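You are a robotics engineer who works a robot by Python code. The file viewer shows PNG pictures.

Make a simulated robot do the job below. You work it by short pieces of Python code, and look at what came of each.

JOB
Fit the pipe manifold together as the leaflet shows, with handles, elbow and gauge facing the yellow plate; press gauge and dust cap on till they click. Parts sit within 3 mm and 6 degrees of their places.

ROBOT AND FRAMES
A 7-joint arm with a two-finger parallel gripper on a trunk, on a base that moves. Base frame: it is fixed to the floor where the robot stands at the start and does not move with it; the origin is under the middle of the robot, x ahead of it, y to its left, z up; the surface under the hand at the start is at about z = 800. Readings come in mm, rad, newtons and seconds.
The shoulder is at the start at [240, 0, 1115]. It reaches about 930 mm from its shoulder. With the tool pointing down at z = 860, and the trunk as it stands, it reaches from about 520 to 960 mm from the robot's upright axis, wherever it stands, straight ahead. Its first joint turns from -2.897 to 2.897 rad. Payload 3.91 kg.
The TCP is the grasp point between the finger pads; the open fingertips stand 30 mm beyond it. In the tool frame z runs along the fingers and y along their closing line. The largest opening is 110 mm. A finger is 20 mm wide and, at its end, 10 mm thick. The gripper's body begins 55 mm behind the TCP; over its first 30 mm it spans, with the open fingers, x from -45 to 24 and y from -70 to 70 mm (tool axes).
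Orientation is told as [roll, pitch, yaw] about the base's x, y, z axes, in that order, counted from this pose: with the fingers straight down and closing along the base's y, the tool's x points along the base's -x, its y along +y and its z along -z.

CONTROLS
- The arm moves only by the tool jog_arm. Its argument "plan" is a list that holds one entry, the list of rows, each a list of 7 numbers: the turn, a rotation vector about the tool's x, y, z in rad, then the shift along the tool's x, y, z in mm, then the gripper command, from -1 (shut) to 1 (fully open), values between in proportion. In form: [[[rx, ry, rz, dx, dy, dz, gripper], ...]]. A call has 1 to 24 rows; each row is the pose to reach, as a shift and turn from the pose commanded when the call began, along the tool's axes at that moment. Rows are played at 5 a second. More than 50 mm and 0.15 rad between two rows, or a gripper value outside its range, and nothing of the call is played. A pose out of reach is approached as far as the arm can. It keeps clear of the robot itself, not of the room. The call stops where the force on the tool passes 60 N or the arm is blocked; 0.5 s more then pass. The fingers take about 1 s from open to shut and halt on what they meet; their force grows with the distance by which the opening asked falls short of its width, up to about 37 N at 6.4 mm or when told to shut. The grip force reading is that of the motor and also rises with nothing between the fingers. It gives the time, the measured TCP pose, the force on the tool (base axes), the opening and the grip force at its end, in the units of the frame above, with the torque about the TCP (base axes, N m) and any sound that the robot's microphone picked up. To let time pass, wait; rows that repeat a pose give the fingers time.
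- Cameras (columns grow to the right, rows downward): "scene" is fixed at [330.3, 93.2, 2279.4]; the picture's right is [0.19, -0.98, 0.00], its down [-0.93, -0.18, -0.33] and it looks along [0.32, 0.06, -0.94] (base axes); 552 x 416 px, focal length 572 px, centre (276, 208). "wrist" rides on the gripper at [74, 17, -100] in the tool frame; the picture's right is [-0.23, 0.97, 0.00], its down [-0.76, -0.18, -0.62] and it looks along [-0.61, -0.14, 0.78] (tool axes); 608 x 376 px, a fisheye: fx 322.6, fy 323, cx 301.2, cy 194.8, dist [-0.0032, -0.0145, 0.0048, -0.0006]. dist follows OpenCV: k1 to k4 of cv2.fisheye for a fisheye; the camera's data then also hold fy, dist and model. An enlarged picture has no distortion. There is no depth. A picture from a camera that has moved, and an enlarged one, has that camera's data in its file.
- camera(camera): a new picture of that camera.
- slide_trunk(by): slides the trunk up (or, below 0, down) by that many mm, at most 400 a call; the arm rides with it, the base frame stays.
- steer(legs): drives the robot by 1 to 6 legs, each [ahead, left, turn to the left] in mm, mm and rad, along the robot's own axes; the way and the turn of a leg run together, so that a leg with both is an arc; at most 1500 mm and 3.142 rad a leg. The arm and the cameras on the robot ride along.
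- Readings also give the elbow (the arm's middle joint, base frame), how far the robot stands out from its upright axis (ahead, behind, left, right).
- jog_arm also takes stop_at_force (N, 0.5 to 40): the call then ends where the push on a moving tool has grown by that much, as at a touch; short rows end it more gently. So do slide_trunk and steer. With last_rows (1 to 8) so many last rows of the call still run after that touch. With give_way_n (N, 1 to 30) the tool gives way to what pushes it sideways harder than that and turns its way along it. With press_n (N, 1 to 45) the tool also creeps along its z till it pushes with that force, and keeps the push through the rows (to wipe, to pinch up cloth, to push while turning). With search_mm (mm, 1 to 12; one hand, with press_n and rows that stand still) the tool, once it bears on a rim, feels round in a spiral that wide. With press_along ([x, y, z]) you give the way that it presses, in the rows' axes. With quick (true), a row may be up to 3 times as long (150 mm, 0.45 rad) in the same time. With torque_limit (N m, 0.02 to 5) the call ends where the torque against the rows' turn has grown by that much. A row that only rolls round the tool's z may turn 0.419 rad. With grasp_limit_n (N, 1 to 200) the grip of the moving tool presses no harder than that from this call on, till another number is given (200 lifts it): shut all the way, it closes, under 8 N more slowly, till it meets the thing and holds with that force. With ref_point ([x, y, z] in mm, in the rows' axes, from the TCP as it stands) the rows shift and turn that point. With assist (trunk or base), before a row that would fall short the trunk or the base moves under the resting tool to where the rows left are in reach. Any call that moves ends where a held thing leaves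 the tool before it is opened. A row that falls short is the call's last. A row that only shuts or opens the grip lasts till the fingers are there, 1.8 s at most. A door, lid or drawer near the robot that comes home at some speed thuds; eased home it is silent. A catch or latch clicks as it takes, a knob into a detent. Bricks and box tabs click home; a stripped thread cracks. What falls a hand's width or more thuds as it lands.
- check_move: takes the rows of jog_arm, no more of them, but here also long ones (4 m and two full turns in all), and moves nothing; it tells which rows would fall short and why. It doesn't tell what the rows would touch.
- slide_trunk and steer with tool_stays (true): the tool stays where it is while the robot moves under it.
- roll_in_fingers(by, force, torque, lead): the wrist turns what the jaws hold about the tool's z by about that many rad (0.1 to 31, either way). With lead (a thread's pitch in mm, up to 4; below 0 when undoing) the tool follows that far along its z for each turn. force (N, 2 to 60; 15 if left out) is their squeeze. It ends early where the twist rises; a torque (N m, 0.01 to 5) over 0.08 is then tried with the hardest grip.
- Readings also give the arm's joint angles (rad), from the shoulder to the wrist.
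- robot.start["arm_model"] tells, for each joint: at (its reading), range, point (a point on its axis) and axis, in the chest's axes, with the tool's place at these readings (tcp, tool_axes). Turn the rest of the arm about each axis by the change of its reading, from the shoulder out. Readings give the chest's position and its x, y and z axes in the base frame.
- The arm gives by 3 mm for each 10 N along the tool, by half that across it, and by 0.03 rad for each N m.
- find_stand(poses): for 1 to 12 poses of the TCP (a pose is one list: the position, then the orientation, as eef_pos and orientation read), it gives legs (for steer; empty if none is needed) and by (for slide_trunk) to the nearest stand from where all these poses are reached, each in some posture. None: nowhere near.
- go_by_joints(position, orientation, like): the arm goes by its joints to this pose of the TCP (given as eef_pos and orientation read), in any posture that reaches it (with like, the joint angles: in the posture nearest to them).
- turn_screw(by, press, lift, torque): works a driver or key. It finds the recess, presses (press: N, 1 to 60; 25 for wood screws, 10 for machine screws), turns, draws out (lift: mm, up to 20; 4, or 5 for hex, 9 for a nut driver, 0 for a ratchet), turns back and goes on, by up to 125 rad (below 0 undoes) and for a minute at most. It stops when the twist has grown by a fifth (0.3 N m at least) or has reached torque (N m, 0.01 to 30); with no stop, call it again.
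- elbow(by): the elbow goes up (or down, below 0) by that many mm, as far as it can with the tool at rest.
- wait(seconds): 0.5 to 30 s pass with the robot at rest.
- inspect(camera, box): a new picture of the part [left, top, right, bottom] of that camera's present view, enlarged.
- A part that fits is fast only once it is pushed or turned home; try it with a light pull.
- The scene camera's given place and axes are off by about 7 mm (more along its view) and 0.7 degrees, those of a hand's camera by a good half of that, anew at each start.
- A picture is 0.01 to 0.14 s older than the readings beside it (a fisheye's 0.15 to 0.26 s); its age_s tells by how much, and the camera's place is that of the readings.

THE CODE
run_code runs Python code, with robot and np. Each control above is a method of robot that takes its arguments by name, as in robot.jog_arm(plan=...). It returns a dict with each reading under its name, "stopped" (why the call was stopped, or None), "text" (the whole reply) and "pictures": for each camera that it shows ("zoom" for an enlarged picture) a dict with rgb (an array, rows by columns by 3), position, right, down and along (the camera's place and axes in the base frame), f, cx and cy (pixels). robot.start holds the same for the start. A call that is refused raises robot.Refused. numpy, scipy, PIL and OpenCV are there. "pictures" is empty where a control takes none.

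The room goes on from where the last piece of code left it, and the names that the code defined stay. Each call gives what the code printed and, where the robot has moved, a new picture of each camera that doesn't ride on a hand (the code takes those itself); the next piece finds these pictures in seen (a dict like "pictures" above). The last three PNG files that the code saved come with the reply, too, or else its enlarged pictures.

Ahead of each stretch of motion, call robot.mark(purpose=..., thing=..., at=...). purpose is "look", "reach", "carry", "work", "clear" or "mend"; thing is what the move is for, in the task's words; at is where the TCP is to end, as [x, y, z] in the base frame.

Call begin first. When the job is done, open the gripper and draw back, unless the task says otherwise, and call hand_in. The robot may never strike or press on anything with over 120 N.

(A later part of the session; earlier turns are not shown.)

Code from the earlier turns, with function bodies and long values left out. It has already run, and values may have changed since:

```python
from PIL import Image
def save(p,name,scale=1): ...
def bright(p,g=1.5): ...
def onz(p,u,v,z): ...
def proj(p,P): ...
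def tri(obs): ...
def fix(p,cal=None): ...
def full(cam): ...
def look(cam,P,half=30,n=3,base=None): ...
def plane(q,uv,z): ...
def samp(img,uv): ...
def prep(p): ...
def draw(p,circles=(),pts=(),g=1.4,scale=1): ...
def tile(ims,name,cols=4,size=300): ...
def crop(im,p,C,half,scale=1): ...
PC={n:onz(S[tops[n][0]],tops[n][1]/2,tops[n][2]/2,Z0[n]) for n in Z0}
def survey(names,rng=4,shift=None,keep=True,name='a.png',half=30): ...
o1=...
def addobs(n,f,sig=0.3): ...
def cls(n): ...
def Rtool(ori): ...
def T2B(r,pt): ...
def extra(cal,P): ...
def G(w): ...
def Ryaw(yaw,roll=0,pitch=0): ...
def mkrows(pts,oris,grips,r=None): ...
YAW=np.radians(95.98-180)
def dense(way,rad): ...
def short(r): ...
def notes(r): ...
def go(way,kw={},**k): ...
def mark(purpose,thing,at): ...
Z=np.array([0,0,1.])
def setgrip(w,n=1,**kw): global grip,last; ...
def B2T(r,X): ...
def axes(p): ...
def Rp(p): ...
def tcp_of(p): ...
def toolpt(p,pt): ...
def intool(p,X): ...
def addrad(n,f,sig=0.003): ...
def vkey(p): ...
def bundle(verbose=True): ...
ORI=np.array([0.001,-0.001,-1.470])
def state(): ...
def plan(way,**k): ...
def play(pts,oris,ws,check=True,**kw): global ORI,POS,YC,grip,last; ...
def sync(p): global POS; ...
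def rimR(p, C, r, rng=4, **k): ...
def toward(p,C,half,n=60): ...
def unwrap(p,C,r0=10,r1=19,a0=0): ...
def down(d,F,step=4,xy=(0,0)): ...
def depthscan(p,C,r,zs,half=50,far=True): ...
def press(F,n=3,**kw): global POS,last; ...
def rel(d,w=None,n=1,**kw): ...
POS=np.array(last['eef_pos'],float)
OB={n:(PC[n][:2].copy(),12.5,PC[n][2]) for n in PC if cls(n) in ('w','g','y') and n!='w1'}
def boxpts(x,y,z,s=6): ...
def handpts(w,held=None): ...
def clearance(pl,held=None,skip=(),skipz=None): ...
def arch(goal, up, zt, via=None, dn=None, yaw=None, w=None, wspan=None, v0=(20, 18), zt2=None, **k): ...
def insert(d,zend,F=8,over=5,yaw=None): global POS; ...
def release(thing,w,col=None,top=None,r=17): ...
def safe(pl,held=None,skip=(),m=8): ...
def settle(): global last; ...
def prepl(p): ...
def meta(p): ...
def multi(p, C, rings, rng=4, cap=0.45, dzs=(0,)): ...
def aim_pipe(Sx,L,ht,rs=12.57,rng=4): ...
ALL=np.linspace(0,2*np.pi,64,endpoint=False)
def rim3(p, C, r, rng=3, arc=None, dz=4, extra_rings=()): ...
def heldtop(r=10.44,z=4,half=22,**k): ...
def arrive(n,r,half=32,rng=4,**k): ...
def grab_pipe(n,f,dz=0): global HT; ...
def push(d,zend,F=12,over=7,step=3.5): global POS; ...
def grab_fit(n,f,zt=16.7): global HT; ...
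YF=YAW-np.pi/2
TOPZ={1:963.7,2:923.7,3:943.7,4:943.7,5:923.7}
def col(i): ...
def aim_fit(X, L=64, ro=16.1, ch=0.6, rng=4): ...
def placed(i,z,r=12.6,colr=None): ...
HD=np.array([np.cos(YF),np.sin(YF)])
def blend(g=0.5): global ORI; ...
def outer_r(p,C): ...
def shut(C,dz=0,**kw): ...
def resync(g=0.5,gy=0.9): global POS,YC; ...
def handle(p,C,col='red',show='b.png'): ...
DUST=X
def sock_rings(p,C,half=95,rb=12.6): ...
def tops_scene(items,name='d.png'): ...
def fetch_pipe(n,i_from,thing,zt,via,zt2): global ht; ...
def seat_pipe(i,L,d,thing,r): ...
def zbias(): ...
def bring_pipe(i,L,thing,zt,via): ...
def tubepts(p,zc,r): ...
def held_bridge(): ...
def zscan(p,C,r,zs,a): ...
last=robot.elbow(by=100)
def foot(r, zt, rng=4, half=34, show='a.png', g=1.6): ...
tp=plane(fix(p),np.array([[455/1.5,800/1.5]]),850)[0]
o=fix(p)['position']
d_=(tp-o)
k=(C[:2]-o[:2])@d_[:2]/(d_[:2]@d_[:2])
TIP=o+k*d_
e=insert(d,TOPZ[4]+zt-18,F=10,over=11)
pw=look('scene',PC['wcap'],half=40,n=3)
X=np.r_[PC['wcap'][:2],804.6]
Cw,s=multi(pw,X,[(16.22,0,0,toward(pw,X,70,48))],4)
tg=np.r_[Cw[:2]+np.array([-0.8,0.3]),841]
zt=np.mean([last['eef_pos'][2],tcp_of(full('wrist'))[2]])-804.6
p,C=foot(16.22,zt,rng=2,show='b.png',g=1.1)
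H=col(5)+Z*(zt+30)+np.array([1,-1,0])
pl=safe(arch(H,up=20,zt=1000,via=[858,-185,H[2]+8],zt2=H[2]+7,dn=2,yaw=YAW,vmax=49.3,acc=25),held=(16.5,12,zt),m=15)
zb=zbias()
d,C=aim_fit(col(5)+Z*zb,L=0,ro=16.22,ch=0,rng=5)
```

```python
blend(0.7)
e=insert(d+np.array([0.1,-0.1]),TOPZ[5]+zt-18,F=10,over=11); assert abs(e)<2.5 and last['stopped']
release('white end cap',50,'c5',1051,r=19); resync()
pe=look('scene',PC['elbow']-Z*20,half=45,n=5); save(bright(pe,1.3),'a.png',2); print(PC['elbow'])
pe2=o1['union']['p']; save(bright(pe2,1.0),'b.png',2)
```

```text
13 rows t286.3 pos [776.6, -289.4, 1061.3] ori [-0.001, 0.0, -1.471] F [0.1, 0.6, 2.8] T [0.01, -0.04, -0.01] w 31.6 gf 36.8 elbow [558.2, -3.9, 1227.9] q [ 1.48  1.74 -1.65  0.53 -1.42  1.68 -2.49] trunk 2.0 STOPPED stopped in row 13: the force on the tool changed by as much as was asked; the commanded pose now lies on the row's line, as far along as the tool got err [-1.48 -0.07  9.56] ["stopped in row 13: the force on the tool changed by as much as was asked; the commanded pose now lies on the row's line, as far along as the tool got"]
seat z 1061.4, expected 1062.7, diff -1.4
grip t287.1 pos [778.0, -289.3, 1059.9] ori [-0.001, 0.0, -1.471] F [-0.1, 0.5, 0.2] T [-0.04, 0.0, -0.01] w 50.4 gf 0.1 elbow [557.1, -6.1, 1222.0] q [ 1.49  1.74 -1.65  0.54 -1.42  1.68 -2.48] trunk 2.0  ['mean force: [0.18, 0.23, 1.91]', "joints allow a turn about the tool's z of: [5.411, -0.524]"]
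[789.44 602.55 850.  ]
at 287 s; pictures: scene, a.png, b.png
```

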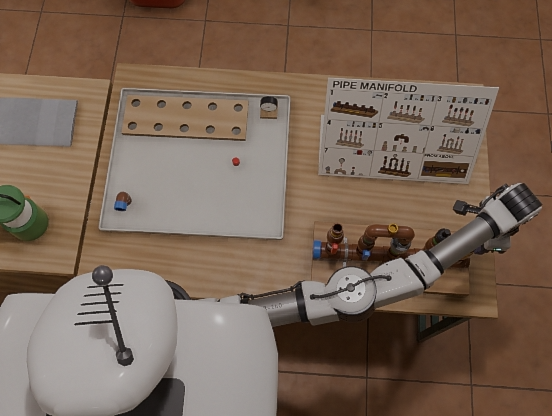

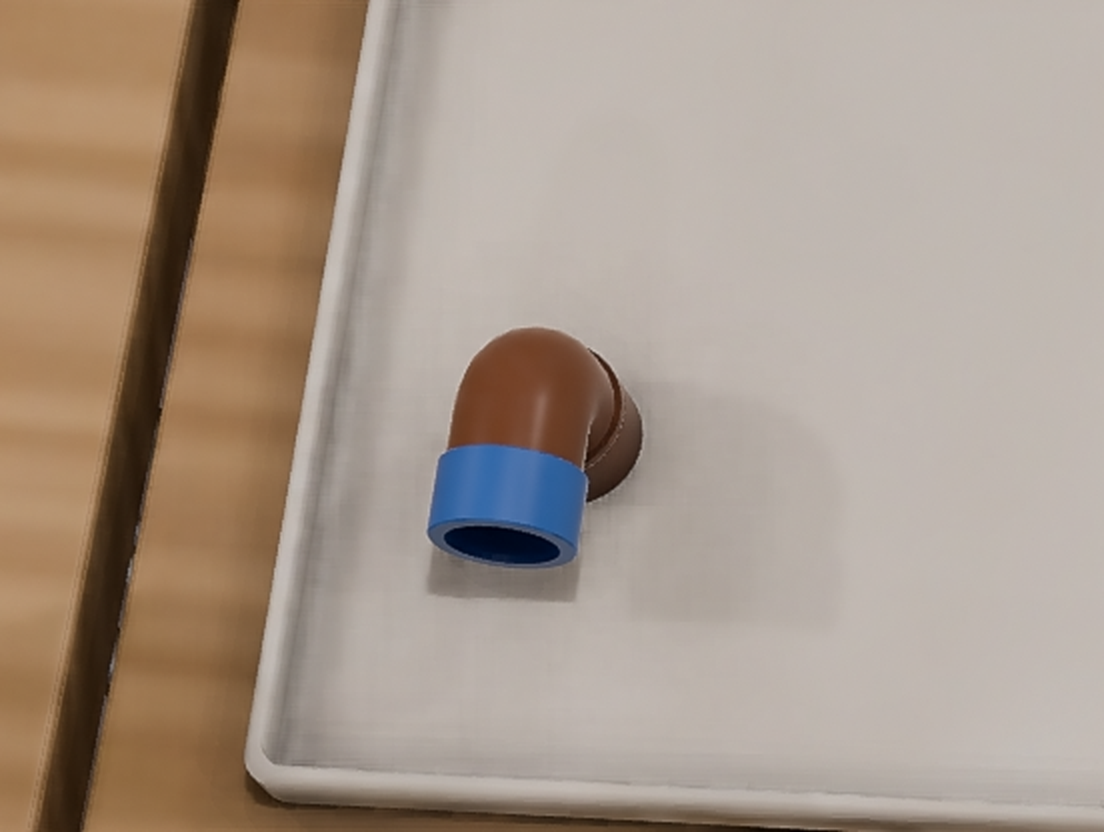

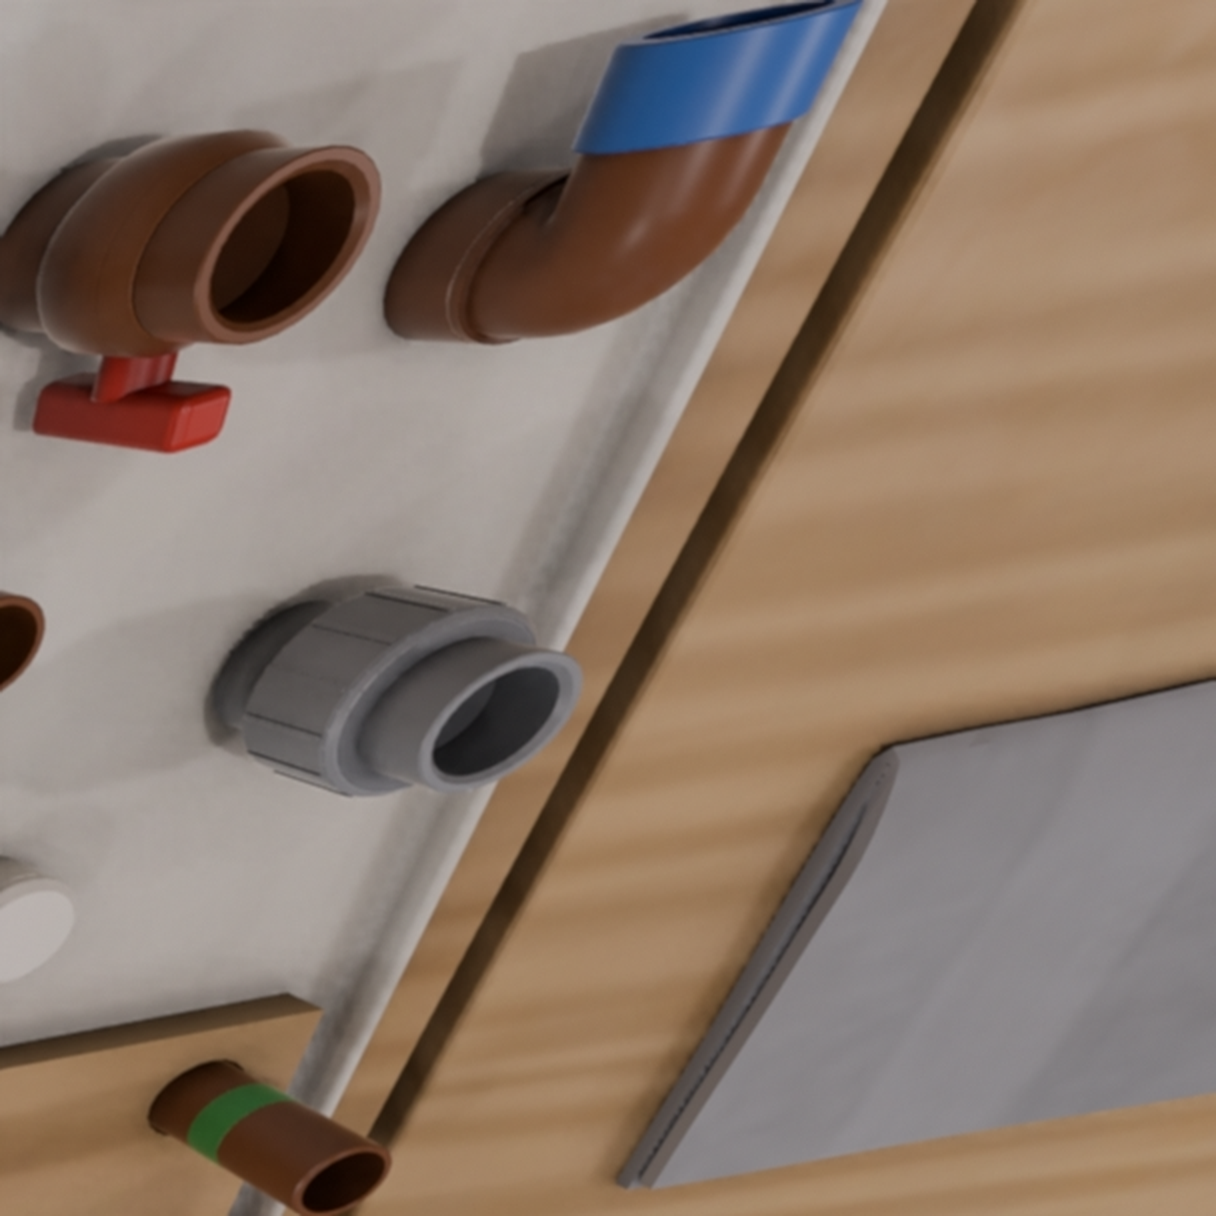

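```python
Mo,e=tri([(fix(pe),503/2,544/2),(fix(pe2),738/2,20/2)]); print('mouth',Mo,e)
X=np.r_[PC['elbow'][:2],804.6]; Ce,s=multi(pe,X,[(16.22,0,1,np.radians(np.linspace(-150,-60,40)))],8); print(Ce,s)
d_=Mo-Ce; EB=np.arctan2(d_[1],d_[0]); print(np.degrees(EB),np.hypot(*d_[:2]),d_[2])
def vcirc(C,az,r,a): 
    v=np.array([-np.sin(az),np.cos(az),0]); return C+r*(np.cos(a)[:,None]*v+np.sin(a)[:,None]*Z)
def elbowpts(C,az,l,h,r=16.22):
    u=np.array([np.cos(az),np.sin(az),0]); return np.vstack([vcirc(C+u*l+Z*h,az,r,ALL),vcirc(C+u*(l-16)+Z*h,az,r,ALL[:33])])
Image.fromarray(crop(draw(pe,[(Ce,16.22)],pts=proj(fix(pe),elbowpts(Ce,EB,np.hypot(*d_[:2]),d_[2])),scale=4,g=1.3),pe,Ce+Z*25,45,4)).save('a.png')
```

```text
mouth [753.82 600.5  843.14] [0.13375779153400794, 0.13375779153386116]
[792.78 605.35 804.6 ] 0.7693143624857607
-172.8993789768611 39.25700001609943 38.54195862613267
at 287 s; pictures: a.png
```

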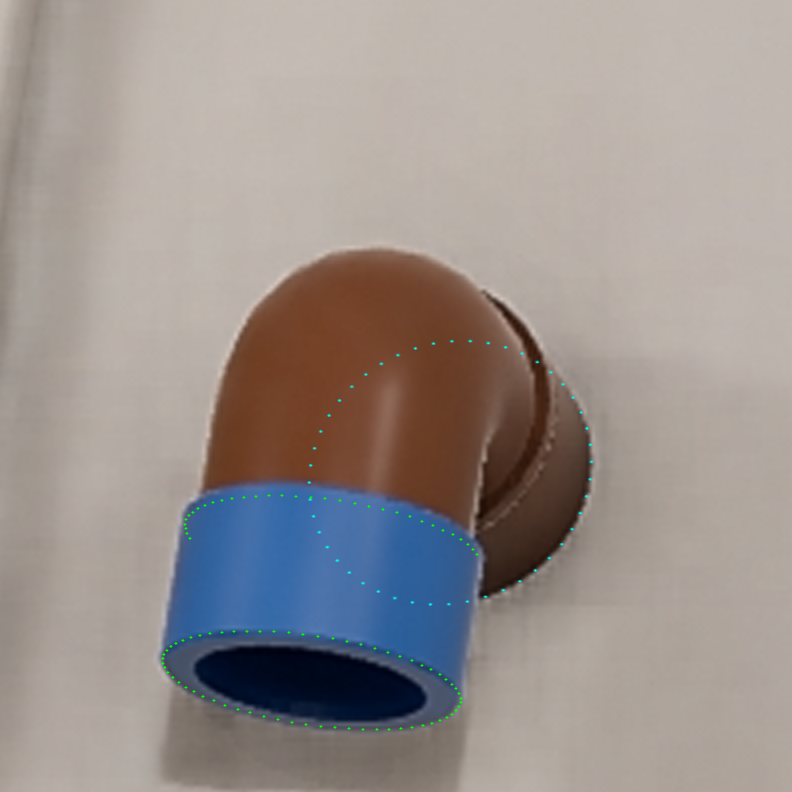

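```python
OB['elbow']=(Ce[:2].copy(),17,860); OB['mouth']=(Mo[:2]+np.array([9,1]),17,860)
tg=np.r_[Ce[:2]+np.array([-1.0,0.3]),840]; a=POS.copy()
pl=plan([a+Z*48,[838,-185,1120],[835,90,1110],tg+Z*115,tg+Z*75],yaw=EB,w=52,rad=[(22,60),100,140,(110,30)],span=(120,30),wspan=(100,100),v0=(20,18),vmax=49.3,acc=27)
safe(pl,skip=('c5',),m=11); assert len(pl[0])<=24
mark('reach','elbow',tg); play(*pl); settle()
p,C=foot(16.22,np.mean([last['eef_pos'][2],tcp_of(full('wrist'))[2]])-804.6,rng=6,half=50); sync(p); blend(0.5)
```

```text
24 rows; clearance [('tip', 10), ('c5', 14), ('elbow', 26), ('mouth', 29)]
Traceback (most recent call last):
  File "code91", line 5, in <module>
    safe(pl,skip=('c5',),m=11); assert len(pl[0])<=24
    ~~~~^^^^^^^^^^^^^^^^^^^^^^
  File "code38", line 7, in safe
    if c[0][1]<m: raise RuntimeError('too tight')
                  ^^^^^^^^^^^^^^^^^^^^^^^^^^^^^^^
RuntimeError: too tight
at 287 s; pictures: none, as the robot has not moved
```

```python
pl=plan([a+Z*50,[855,-195,1122],[835,110,1105],tg+Z*115,tg+Z*78],yaw=EB,w=52,rad=[(20,55),90,140,(110,30)],span=(160,30),wspan=(100,100),v0=(20,18),vmax=49.5,acc=29)
safe(pl,skip=('c5',),m=12); assert len(pl[0])<=24
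mark('reach','elbow',tg); play(*pl); settle()
p,C=foot(16.22,np.mean([last['eef_pos'][2],tcp_of(full('wrist'))[2]])-804.6,rng=6,half=50); sync(p); blend(0.5)
```

```text
24 rows; clearance [('c5', 16), ('tip', 19), ('elbow', 29), ('mouth', 31)]
24 rows t292.6 pos [789.7, 604.7, 917.7] ori [0.001, -0.001, -3.017] F [0.9, -0.4, -0.1] T [0.02, -0.01, 0.02] w 51.1 gf 0.1 elbow [790.8, 258.4, 1226.9] q [ 0.44  1.77 -1.81  2.02 -1.49  1.27  1.56] trunk 2.0  err [-2.08 -0.95 -0.3 ] []
foot [ -4.62  -4.41 112.99] 0.77
at 293 s; pictures: scene, a.png
```

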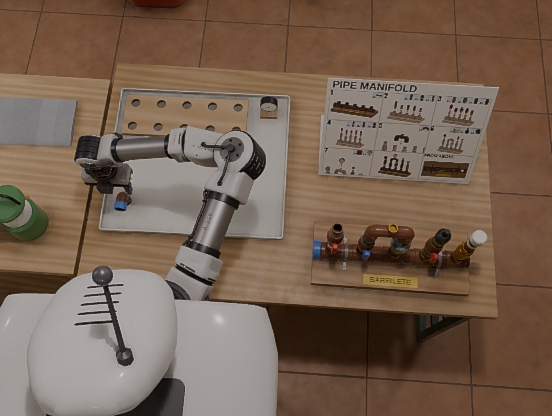

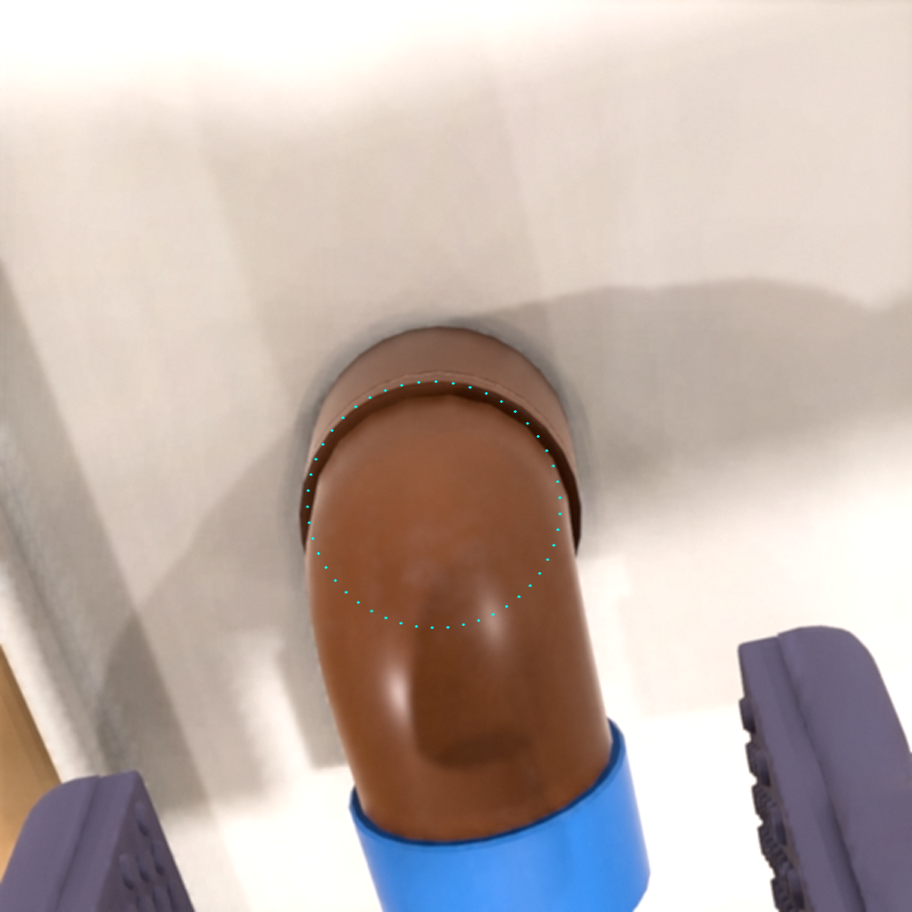

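```python
X=np.r_[Ce[:2],C[2]]; C,s=multi(p,X,[(16.22,0,1,toward(p,X,70,48))],6); print(intool(p,C),s,'collar top',zscan(p,C,16.2,C[2]+np.arange(10,30,.1),toward(p,C,50)),C[2])
def mouth(C,show='b.png'):
    wb=full('wrist'); a0=np.arctan2(*(Rp(wb)@[-1,0,0])[1::-1]); pm=look('wrist',C+Z*42+28*np.array([np.cos(a0),np.sin(a0),0]),half=36,n=2,base=wb); g=prepl(pm); q=fix(pm); best=None
    aa=np.radians(np.linspace(20,160,40))
    for az in a0+np.radians(np.arange(-6,6.01,0.2)):
        u=np.array([np.cos(az),np.sin(az),0])
        for l in np.arange(20,24.1,0.5):
            for h in np.arange(38,41.1,0.5):
                c=C+u*l+Z*h; f=lambda r: samp(g,proj(q,vcirc(c,az,r,aa)))
                s=np.tanh(np.linalg.norm(f(14.9)-f(13.7),axis=-1)/1.0).mean()+np.tanh(np.linalg.norm(f(16.45)-f(15.95),axis=-1)/.4).mean()
                if best is None or s>best[0]: best=(s,az,l,h)
    s,az,l,h=best; print('mouth bearing %.1f, vs tool %.1f, l %.1f h %.1f score %.2f'%(np.degrees(az),np.degrees(az-a0),l,h,s))
    u=np.array([np.cos(az),np.sin(az),0]); Image.fromarray(draw(pm,pts=proj(q,np.vstack([vcirc(C+u*k+Z*h,az,16.22,ALL[:33]) for k in (l,l+18)])),scale=1.5,g=1.2)).save(show); return az-a0
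mouth(C); assert np.linalg.norm(C[:2]-Ce[:2])<4
go([np.r_[C[:2],C[2]+35.5]],yaw=ORI[2],vmax=30,acc=14); settle()
zt=np.mean([POS[2],last['eef_pos'][2],tcp_of(full('wrist'))[2]])-804.6
p,C=foot(16.22,zt,rng=2.5,g=1.2); sync(p)
```

```text
[[  1.55  -1.72 112.97]] 0.5177312213782613 collar top [(825.1, 0.81), (831.6, 0.43), (822.0, 0.07)] 804.3743252500451
mouth bearing -173.6, vs tool -0.8, l 22.0 h 40.0 score 1.46
5 rows t294.5 pos [790.8, 606.9, 838.2] ori [0.001, -0.001, -3.017] F [0.8, -0.8, 0.4] T [0.01, -0.02, -0.01] w 51.1 gf 0.0 elbow [801.8, 272.8, 1182.6] q [ 0.39  1.66 -1.96  1.97 -1.64  1.18  1.58] trunk 2.0  err [ 0.54  0.29 -1.67] []
foot [ 0.52  0.25 34.33] 0.74
at 295 s; pictures: scene, b.png, a.png
```

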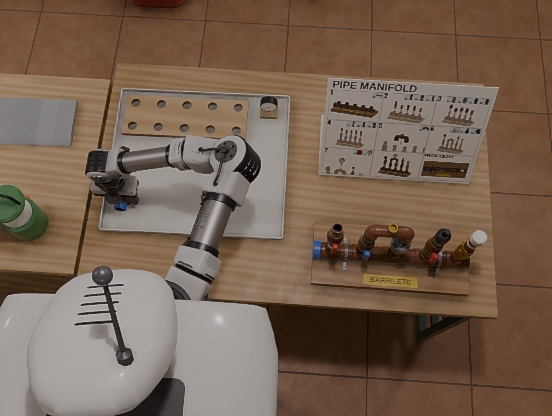

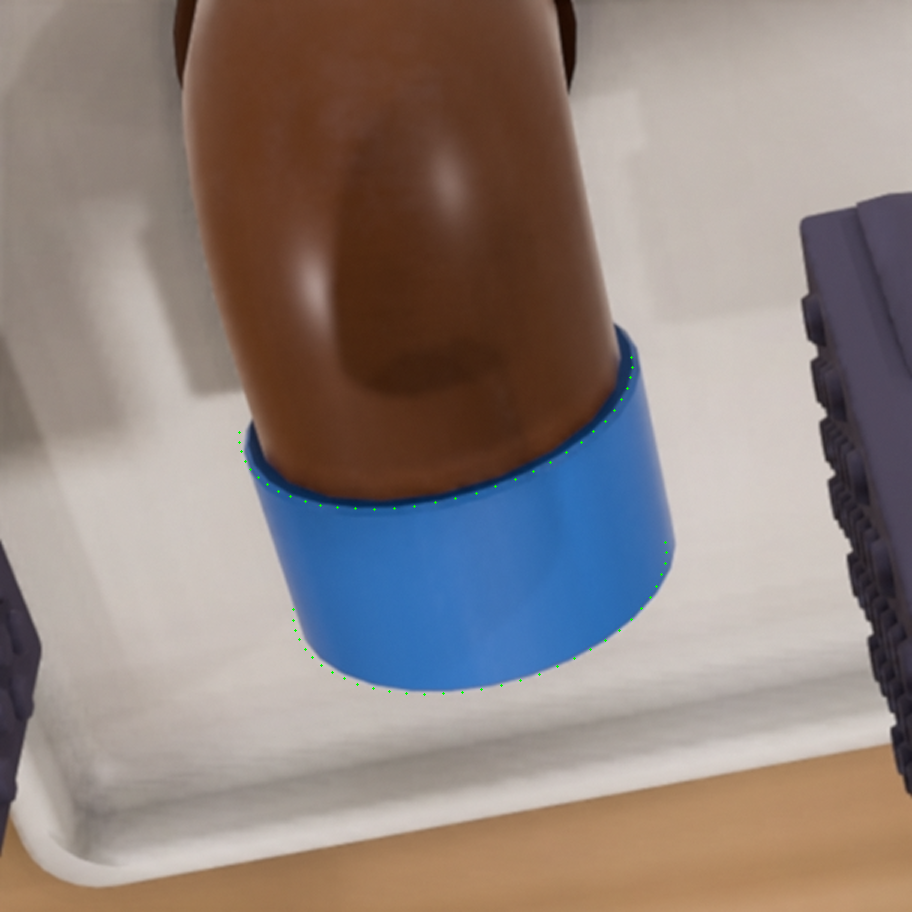

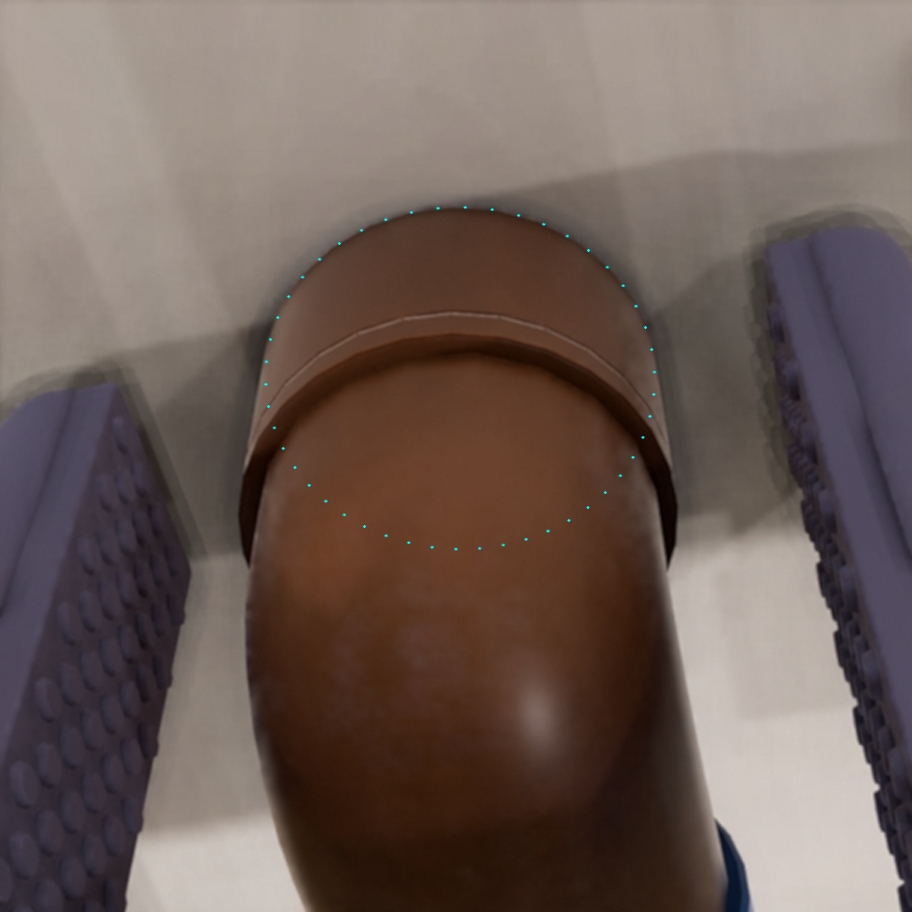

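```python
shut(C); assert 28<last['width']<34; OB.pop('elbow'); OB.pop('mouth')
p,C=foot(16.22,zt,rng=2,show='c.png',g=1.2); HT=intool(p,C)[0]; resync(0.2,0.6)
H=col(1)+Z*(zt+38)
pl=safe(arch(H,up=20,zt=990,via=[760,170,H[2]+16],zt2=H[2]+14,dn=3,yaw=YF+np.radians(0.4)),held=(16.5,-20,zt,[0,-24]),m=15)
mark('carry','elbow',col(1)+Z*(zt-18)); play(*pl); settle(); zb=zbias(); print(zb)
d,C=aim_fit(col(1)+Z*zb,L=0,ro=16.22,ch=0,rng=5)
dm=mouth(toolpt(full('wrist'),HT)[0])
```

```text
grip t296.0 pos [790.8, 606.8, 838.5] ori [0.001, -0.001, -3.017] F [0.5, 0.3, -0.4] T [-0.03, -0.02, 0.01] w 31.8 gf 37.2 elbow [801.8, 272.8, 1182.6] q [ 0.39  1.66 -1.96  1.97 -1.64  1.18  1.58] trunk 2.0  ['mean force: [-0.3, -0.24, 0.23]', "joints allow a turn about the tool's z of: [1.396, -4.538]"]
foot [ 0.56  0.17 34.33] 0.78
19 rows; clearance [('c1', 38), ('c2', 41), ('bm1', 65), ('boss', 80)]
19 rows t300.3 pos [741.8, 30.4, 1116.9] ori [0.003, 0.002, -3.026] F [0.1, -0.5, 0.4] T [0.0, 0.01, 0.0] w 31.8 gf 36.9 elbow [386.3, -14.0, 1260.7] q [ 1.97  1.8  -1.3   1.99 -1.25  1.71  0.1 ] trunk 2.0  err [0.79 0.57 1.17] []
-0.4431734223469448
end [ 0.63  0.06 34.33] pred [0.56 0.17] | pipe top [ 739.85   31.19 1042.96] score 1.60 edge [740.03  31.31] 48 r 10.41 | shift [-2.51  1.05] gap 38.2
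mouth bearing -174.6, vs tool -1.4, l 20.0 h 38.0 score 0.67
at 301 s; pictures: scene, c.png, a.png, b.png
```

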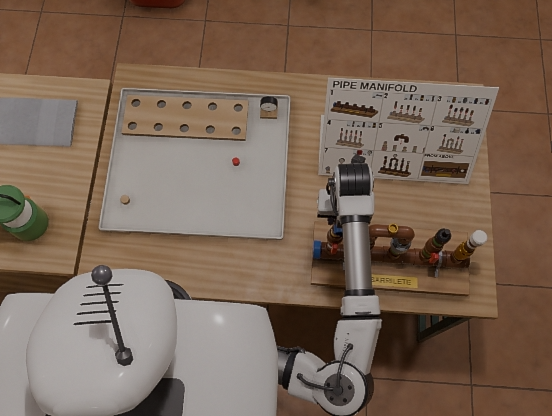

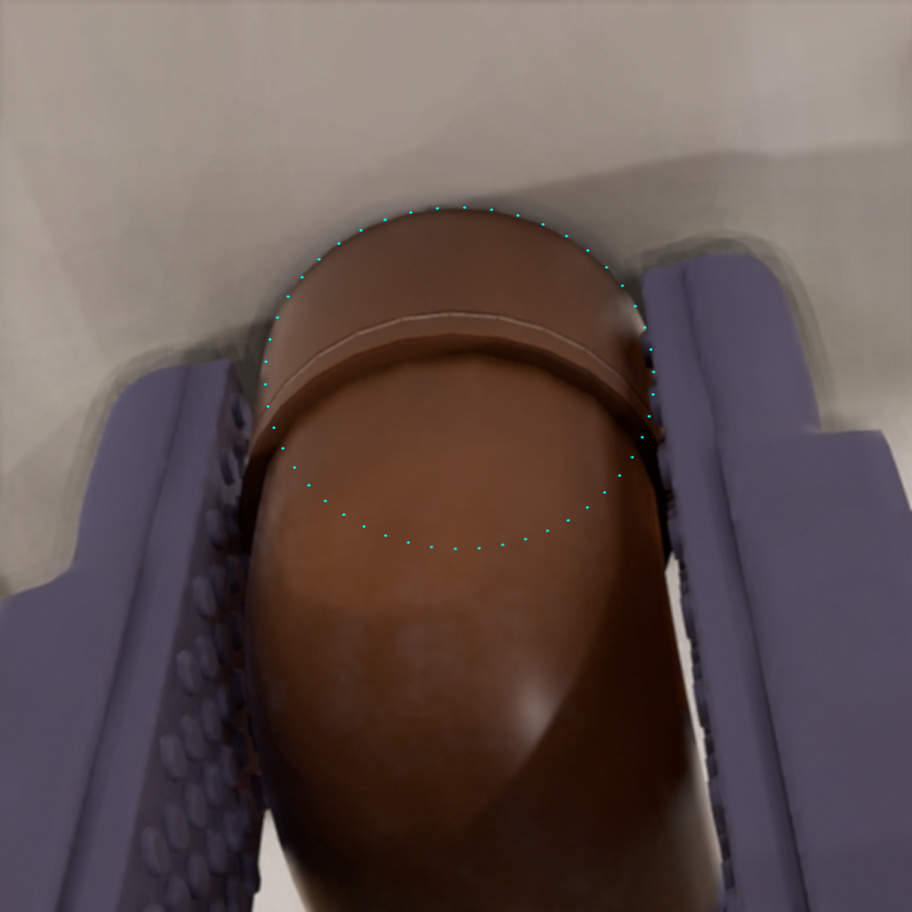

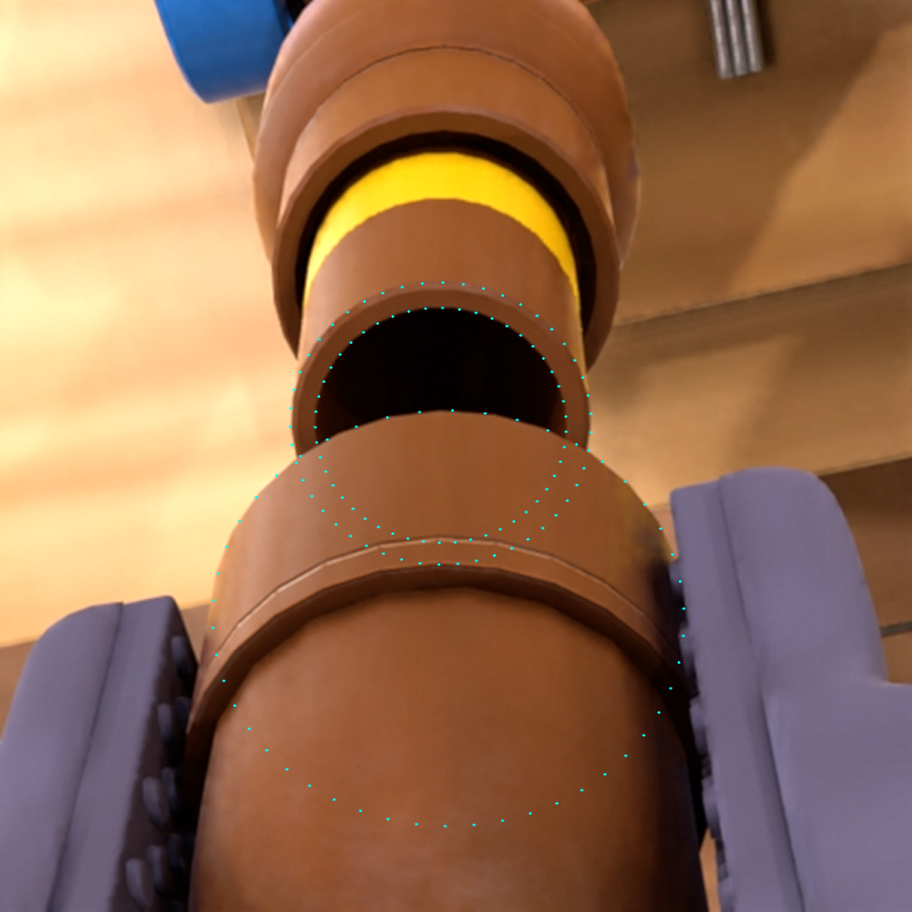

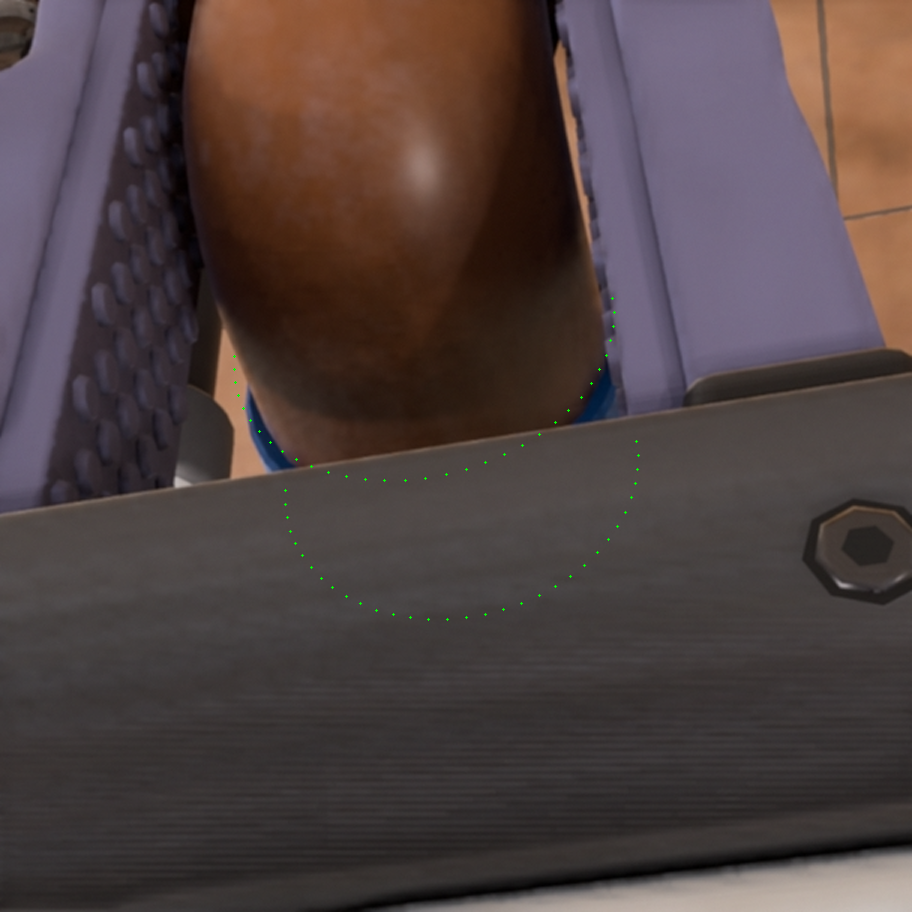

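```python
blend(0.7)
e=insert(d,TOPZ[1]+zt-18,F=10,over=11); assert abs(e)<2.5 and last['stopped']
release('elbow',48,'c1',1082,r=19); OB['m1']=(PC['s1'][:2]+24*HD,17,1082); resync()
pd=look('scene',DUST,half=30,n=4); X=np.r_[DUST[:2],804.6]
print('dust now',onz(fix(pd),*proj(fix(pd),DUST)[0],DUST[2])); Image.fromarray(draw(pd,[(DUST,9),(X,11)],scale=1.5,g=1.2)).save('b.png')
H=np.r_[DUST[:2],995]
pl=safe(arch(H,up=56,zt=1135,zt2=1060,dn=12,yaw=YAW,w=40,wspan=(90,30)),skip=('c1',),m=5)
mark('reach','dust cap',np.r_[DUST[:2],838]); play(*pl); settle()
wb=full('wrist'); pD=look('wrist',DUST-Z*8,half=25,n=3,base=wb); Image.fromarray(draw(pD,[(DUST,9),(X,11)],scale=1.5,g=1.2)).save('a.png')
```

```text
14 rows t304.2 pos [739.5, 32.6, 1059.6] ori [0.005, 0.002, -3.026] F [0.1, -0.9, 2.6] T [0.01, -0.02, -0.02] w 31.8 gf 37.4 elbow [381.5, -17.3, 1234.3] q [ 1.98  1.74 -1.4   2.06 -1.35  1.64  0.12] trunk 0.0 STOPPED stopped in row 14: the force on the tool changed by as much as was asked; the commanded pose now lies on the row's line, as far along as the tool got err [ 0.18  1.16 10.87] ["stopped in row 14: the force on the tool changed by as much as was asked; the commanded pose now lies on the row's line, as far along as the tool got"]
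seat z 1060.3, expected 1059.7, diff 0.6
grip t305.0 pos [738.9, 31.4, 1059.0] ori [0.005, 0.002, -3.026] F [-0.3, -0.6, -0.6] T [0.0, 0.0, 0.02] w 47.9 gf 0.0 elbow [384.0, -17.0, 1233.5] q [ 1.98  1.74 -1.4   2.06 -1.35  1.64  0.12] trunk 0.0  ['mean force: [0.13, 0.26, 1.55]', "joints allow a turn about the tool's z of: [1.92, -3.142]"]
dust now [960.6  328.95 821.11]
17 rows; clearance [('c1', 7), ('m1', 8), ('c2', 17), ('h1', 35)]
17 rows t308.8 pos [962.3, 329.0, 995.8] ori [0.0, 0.0, -1.471] F [-0.6, -0.5, -0.5] T [-0.01, 0.02, 0.01] w 40.8 gf 0.1 elbow [696.7, 79.7, 1197.2] q [ 1.02  1.66 -1.56  1.74 -1.48  1.57 -0.81] trunk 0.0  err [1.7  0.05 0.8 ] []
at 309 s; pictures: scene, b.png, a.png
```

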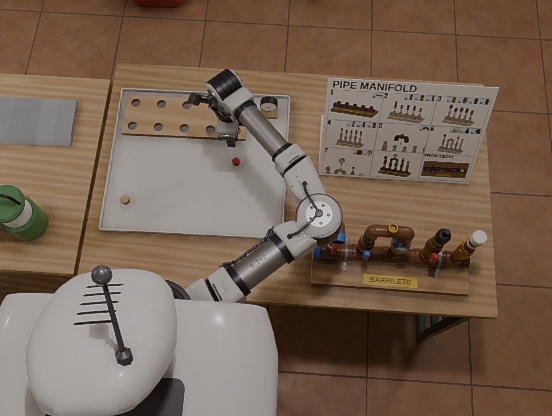

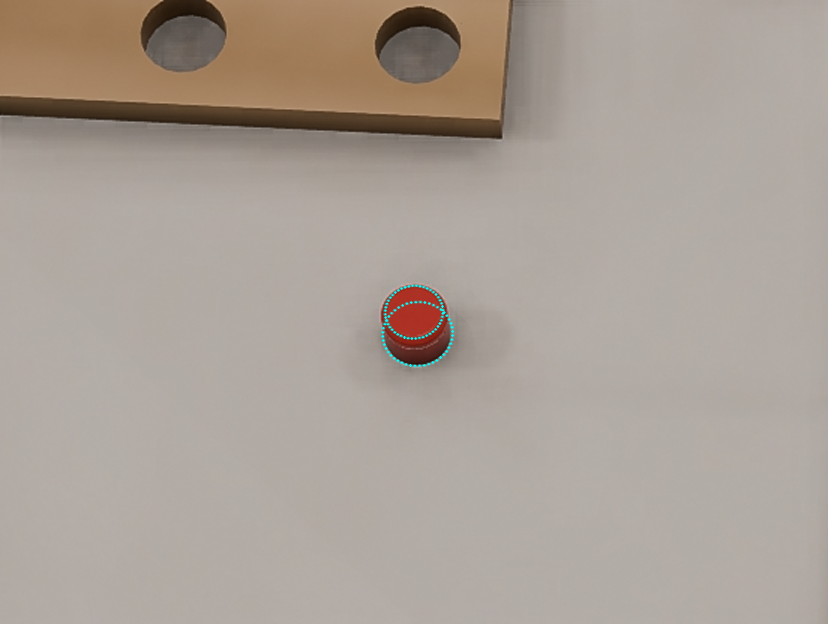

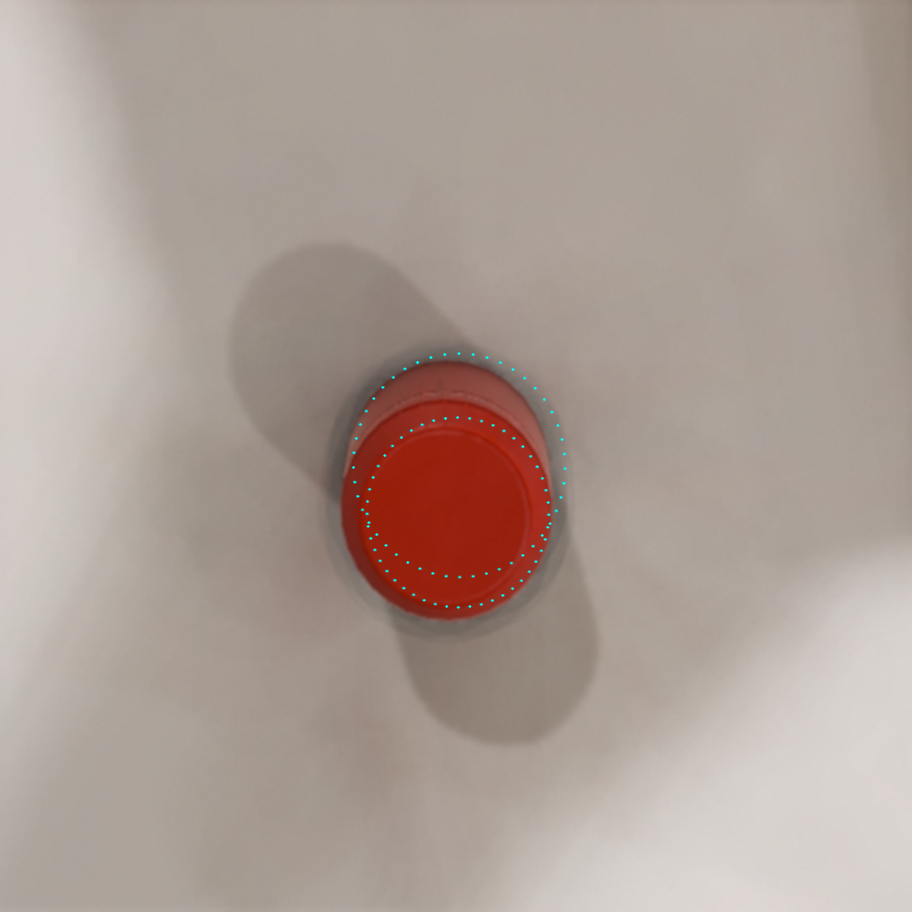

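```python
X=np.r_[DUST[:2],804.6]; Cd,s=multi(pD,X,[(10.4,0,0,toward(pD,X,70,48)),(10.4,14.5,0,toward(pD,X,80,48)+np.pi)],3); print(Cd,s)
sync(pD); blend(0.5)
last=robot.elbow(by=140); print(short(last),notes(last)); assert last['elbow'][2]>1310
go([np.r_[Cd[:2],838.5]],yaw=ORI[2],vmax=38,acc=14); settle()
zt=np.mean([POS[2],last['eef_pos'][2],tcp_of(full('wrist'))[2]])-804.6
p,C=foot(10.4,zt,rng=3,half=24,g=1.2); sync(p)
for r_ in (10.2,10.3,10.4,10.5,10.6): print(r_,multi(p,C,[(r_,0,0,toward(p,C,80,48))],0.6)[1])
print(zscan(p,C,10.35,C[2]+np.arange(8,20,.1),toward(p,C,50)),zscan(p,C,10.35,C[2]+np.arange(8,20,.1),toward(p,C,50)+np.pi),C[2])
```

```text
[959.46 328.95 804.6 ] 1.3893297588451086
t310.6 pos [959.9, 328.1, 995.1] ori [0.001, -0.001, -1.471] F [-0.3, 0.1, 0.8] T [0.03, -0.02, 0.02] w 40.8 gf 0.1 elbow [690.2, 129.4, 1337.1] q [ 0.93  2.1  -1.97  1.74 -1.07  1.14 -0.94] trunk 0.0  []
7 rows t312.4 pos [957.5, 329.5, 835.1] ori [0.0, 0.002, -1.471] F [-0.6, 0.3, -0.1] T [0.0, 0.01, -0.01] w 40.8 gf 0.1 elbow [728.9, 117.0, 1226.8] q [ 0.87  1.78 -2.11  1.7  -1.4   1.02 -0.81] trunk 0.0  err [-1.96  0.55 -3.4 ] []
foot [-0.91  1.59 32.18] 0.87
10.2 0.7944540655541914
10.3 0.8169302385599805
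10.4 0.8310441455999819
10.5 0.8332403867503647
10.6 0.8196870448638576
[(816.6, 0.79), (817.4, 0.7), (819.5, 0.68)] [(819.5, 0.98), (822.3, 0.08), (817.2, 0.05)] 804.253336606603
at 313 s; pictures: scene, a.png
```

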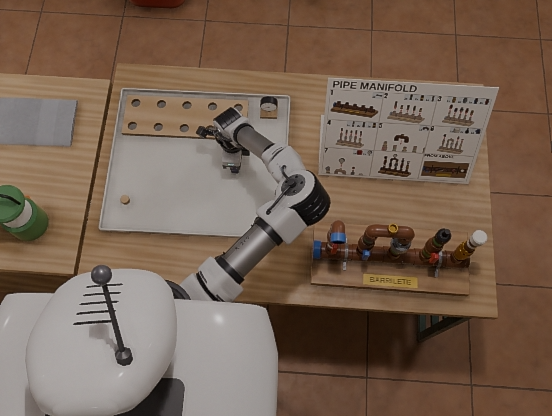

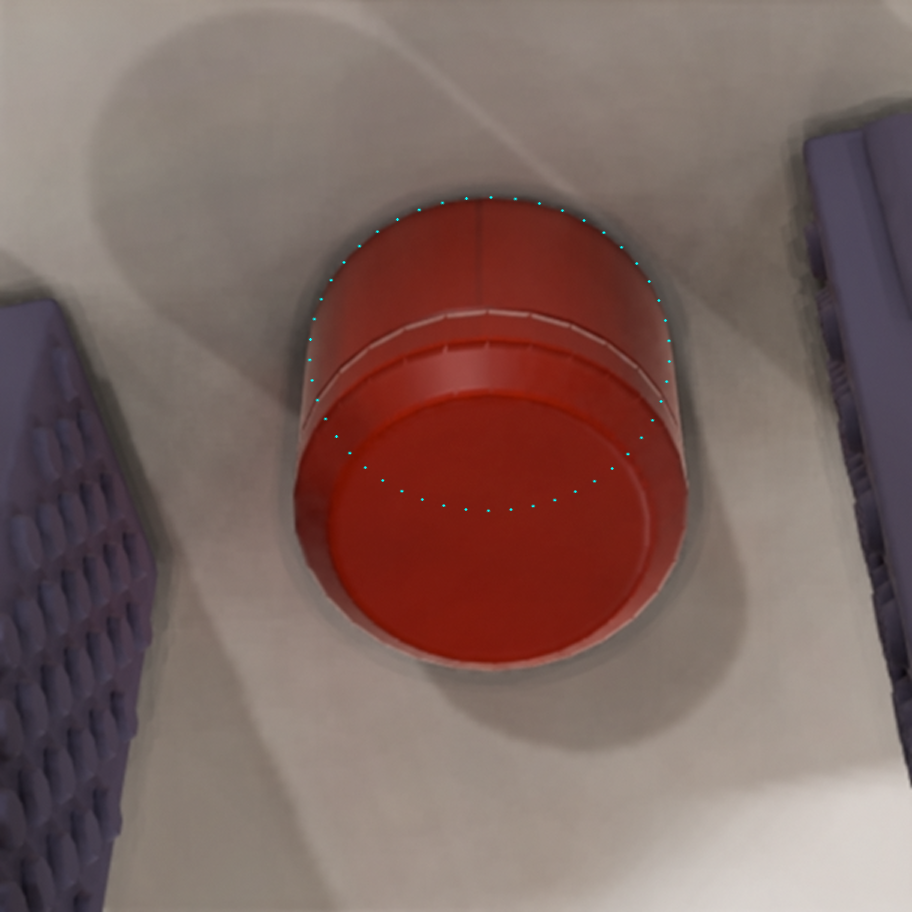

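```python
shut(C,dz=1.0); assert 17<last['width']<23; OB.pop('dust'); zt+=1.0
p,C=foot(10.42,zt,rng=2,half=24,show='b.png',g=1.2); HT=intool(p,C)[0]; print(zscan(p,C,10.35,C[2]+np.arange(8,20,.1),toward(p,C,50)),zscan(p,C,10.35,C[2]+np.arange(8,20,.1),toward(p,C,40)+np.pi),C[2])
resync(0.2,0.6)
TIPZ=1025.2+51; TIPP=np.r_[PC['s4'][:2],TIPZ]
H=TIPP+Z*(zt+28)
pl=safe(arch(H,up=20,zt=1080,via=[870,-110,H[2]+18],zt2=H[2]+14,dn=3,yaw=YAW),held=(10.5,15,zt),m=15)
mark('carry','dust cap',TIPP+Z*(zt-12)); play(*pl); settle(); zb=zbias(); print(zb)
wb=full('wrist'); sync(wb); ps=look('wrist',TIPP-Z*10,half=32,n=4,base=wb)
B0=toolpt(ps,HT)[0]; B,s=multi(ps,B0,[(10.42,0,0,toward(ps,B0,70,48))],1.5); print('cap',intool(ps,B)[0],HT,B,s)
X=np.r_[PC['s4'][:2],1025.6+zb]; Cb,s=multi(ps,X,[(16.22,0,0,toward(ps,X,70,48)),(16.2,23.2,0,toward(ps,X,100,48))],4); print('body',Cb,s,'shift',(Cb-B)[:2])
X=np.r_[Cb[:2],TIPZ+zb]; Ct,s=multi(ps,X,[(5.9,0,0,toward(ps,X,80,48))],1.2); print('tip',Ct,s,'shift',(Ct-B)[:2])
Image.fromarray(draw(ps,[(B,10.42),(Cb,16.22),(Cb+Z*23.2,16.2),(Ct,5.9)],scale=2,g=2.6)).save('a.png')
```

```text
3 rows t314.0 pos [959.7, 328.8, 837.2] ori [0.001, 0.002, -1.471] F [0.4, -0.1, -0.3] T [-0.01, -0.01, 0.01] w 20.1 gf 36.8 elbow [732.1, 117.3, 1226.6] q [ 0.87  1.78 -2.11  1.7  -1.4   1.02 -0.81] trunk 0.0  err [ 0.14  0.71 -0.23] ['mean force: [0.14, 0.08, 0.03]']
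foot [-0.09 -0.06 33.18] 0.82
[(816.9, 0.77), (817.7, 0.68), (819.8, 0.68)] [(819.7, 1.25), (820.7, 0.23), (822.6, 0.09)] 804.6454559316421
21 rows; clearance [('tip', 27), ('c4', 54), ('c3', 63), ('c5', 73)]
21 rows t318.6 pos [767.9, -209.0, 1136.8] ori [-0.002, 0.003, -1.463] F [-0.8, -0.5, -0.9] T [-0.03, 0.0, -0.03] w 20.1 gf 36.9 elbow [473.2, -9.6, 1272.3] q [ 1.72  1.87 -1.54  1.06 -1.32  1.74 -2.18] trunk 0.0  err [ 0.79 -0.67 -0.58] []
1.4563918423518771
cap [-0.16 -0.01 33.18] [-0.09 -0.06 33.18] [ 768.46 -209.43 1106.35] 0.8955233035947437
body [ 766.89 -208.01 1027.06] 1.322264075514385 shift [-1.57  1.42]
tip [ 766.77 -208.31 1077.66] 0.6887316189610089 shift [-1.69  1.12]
at 319 s; pictures: scene, b.png, a.png
```

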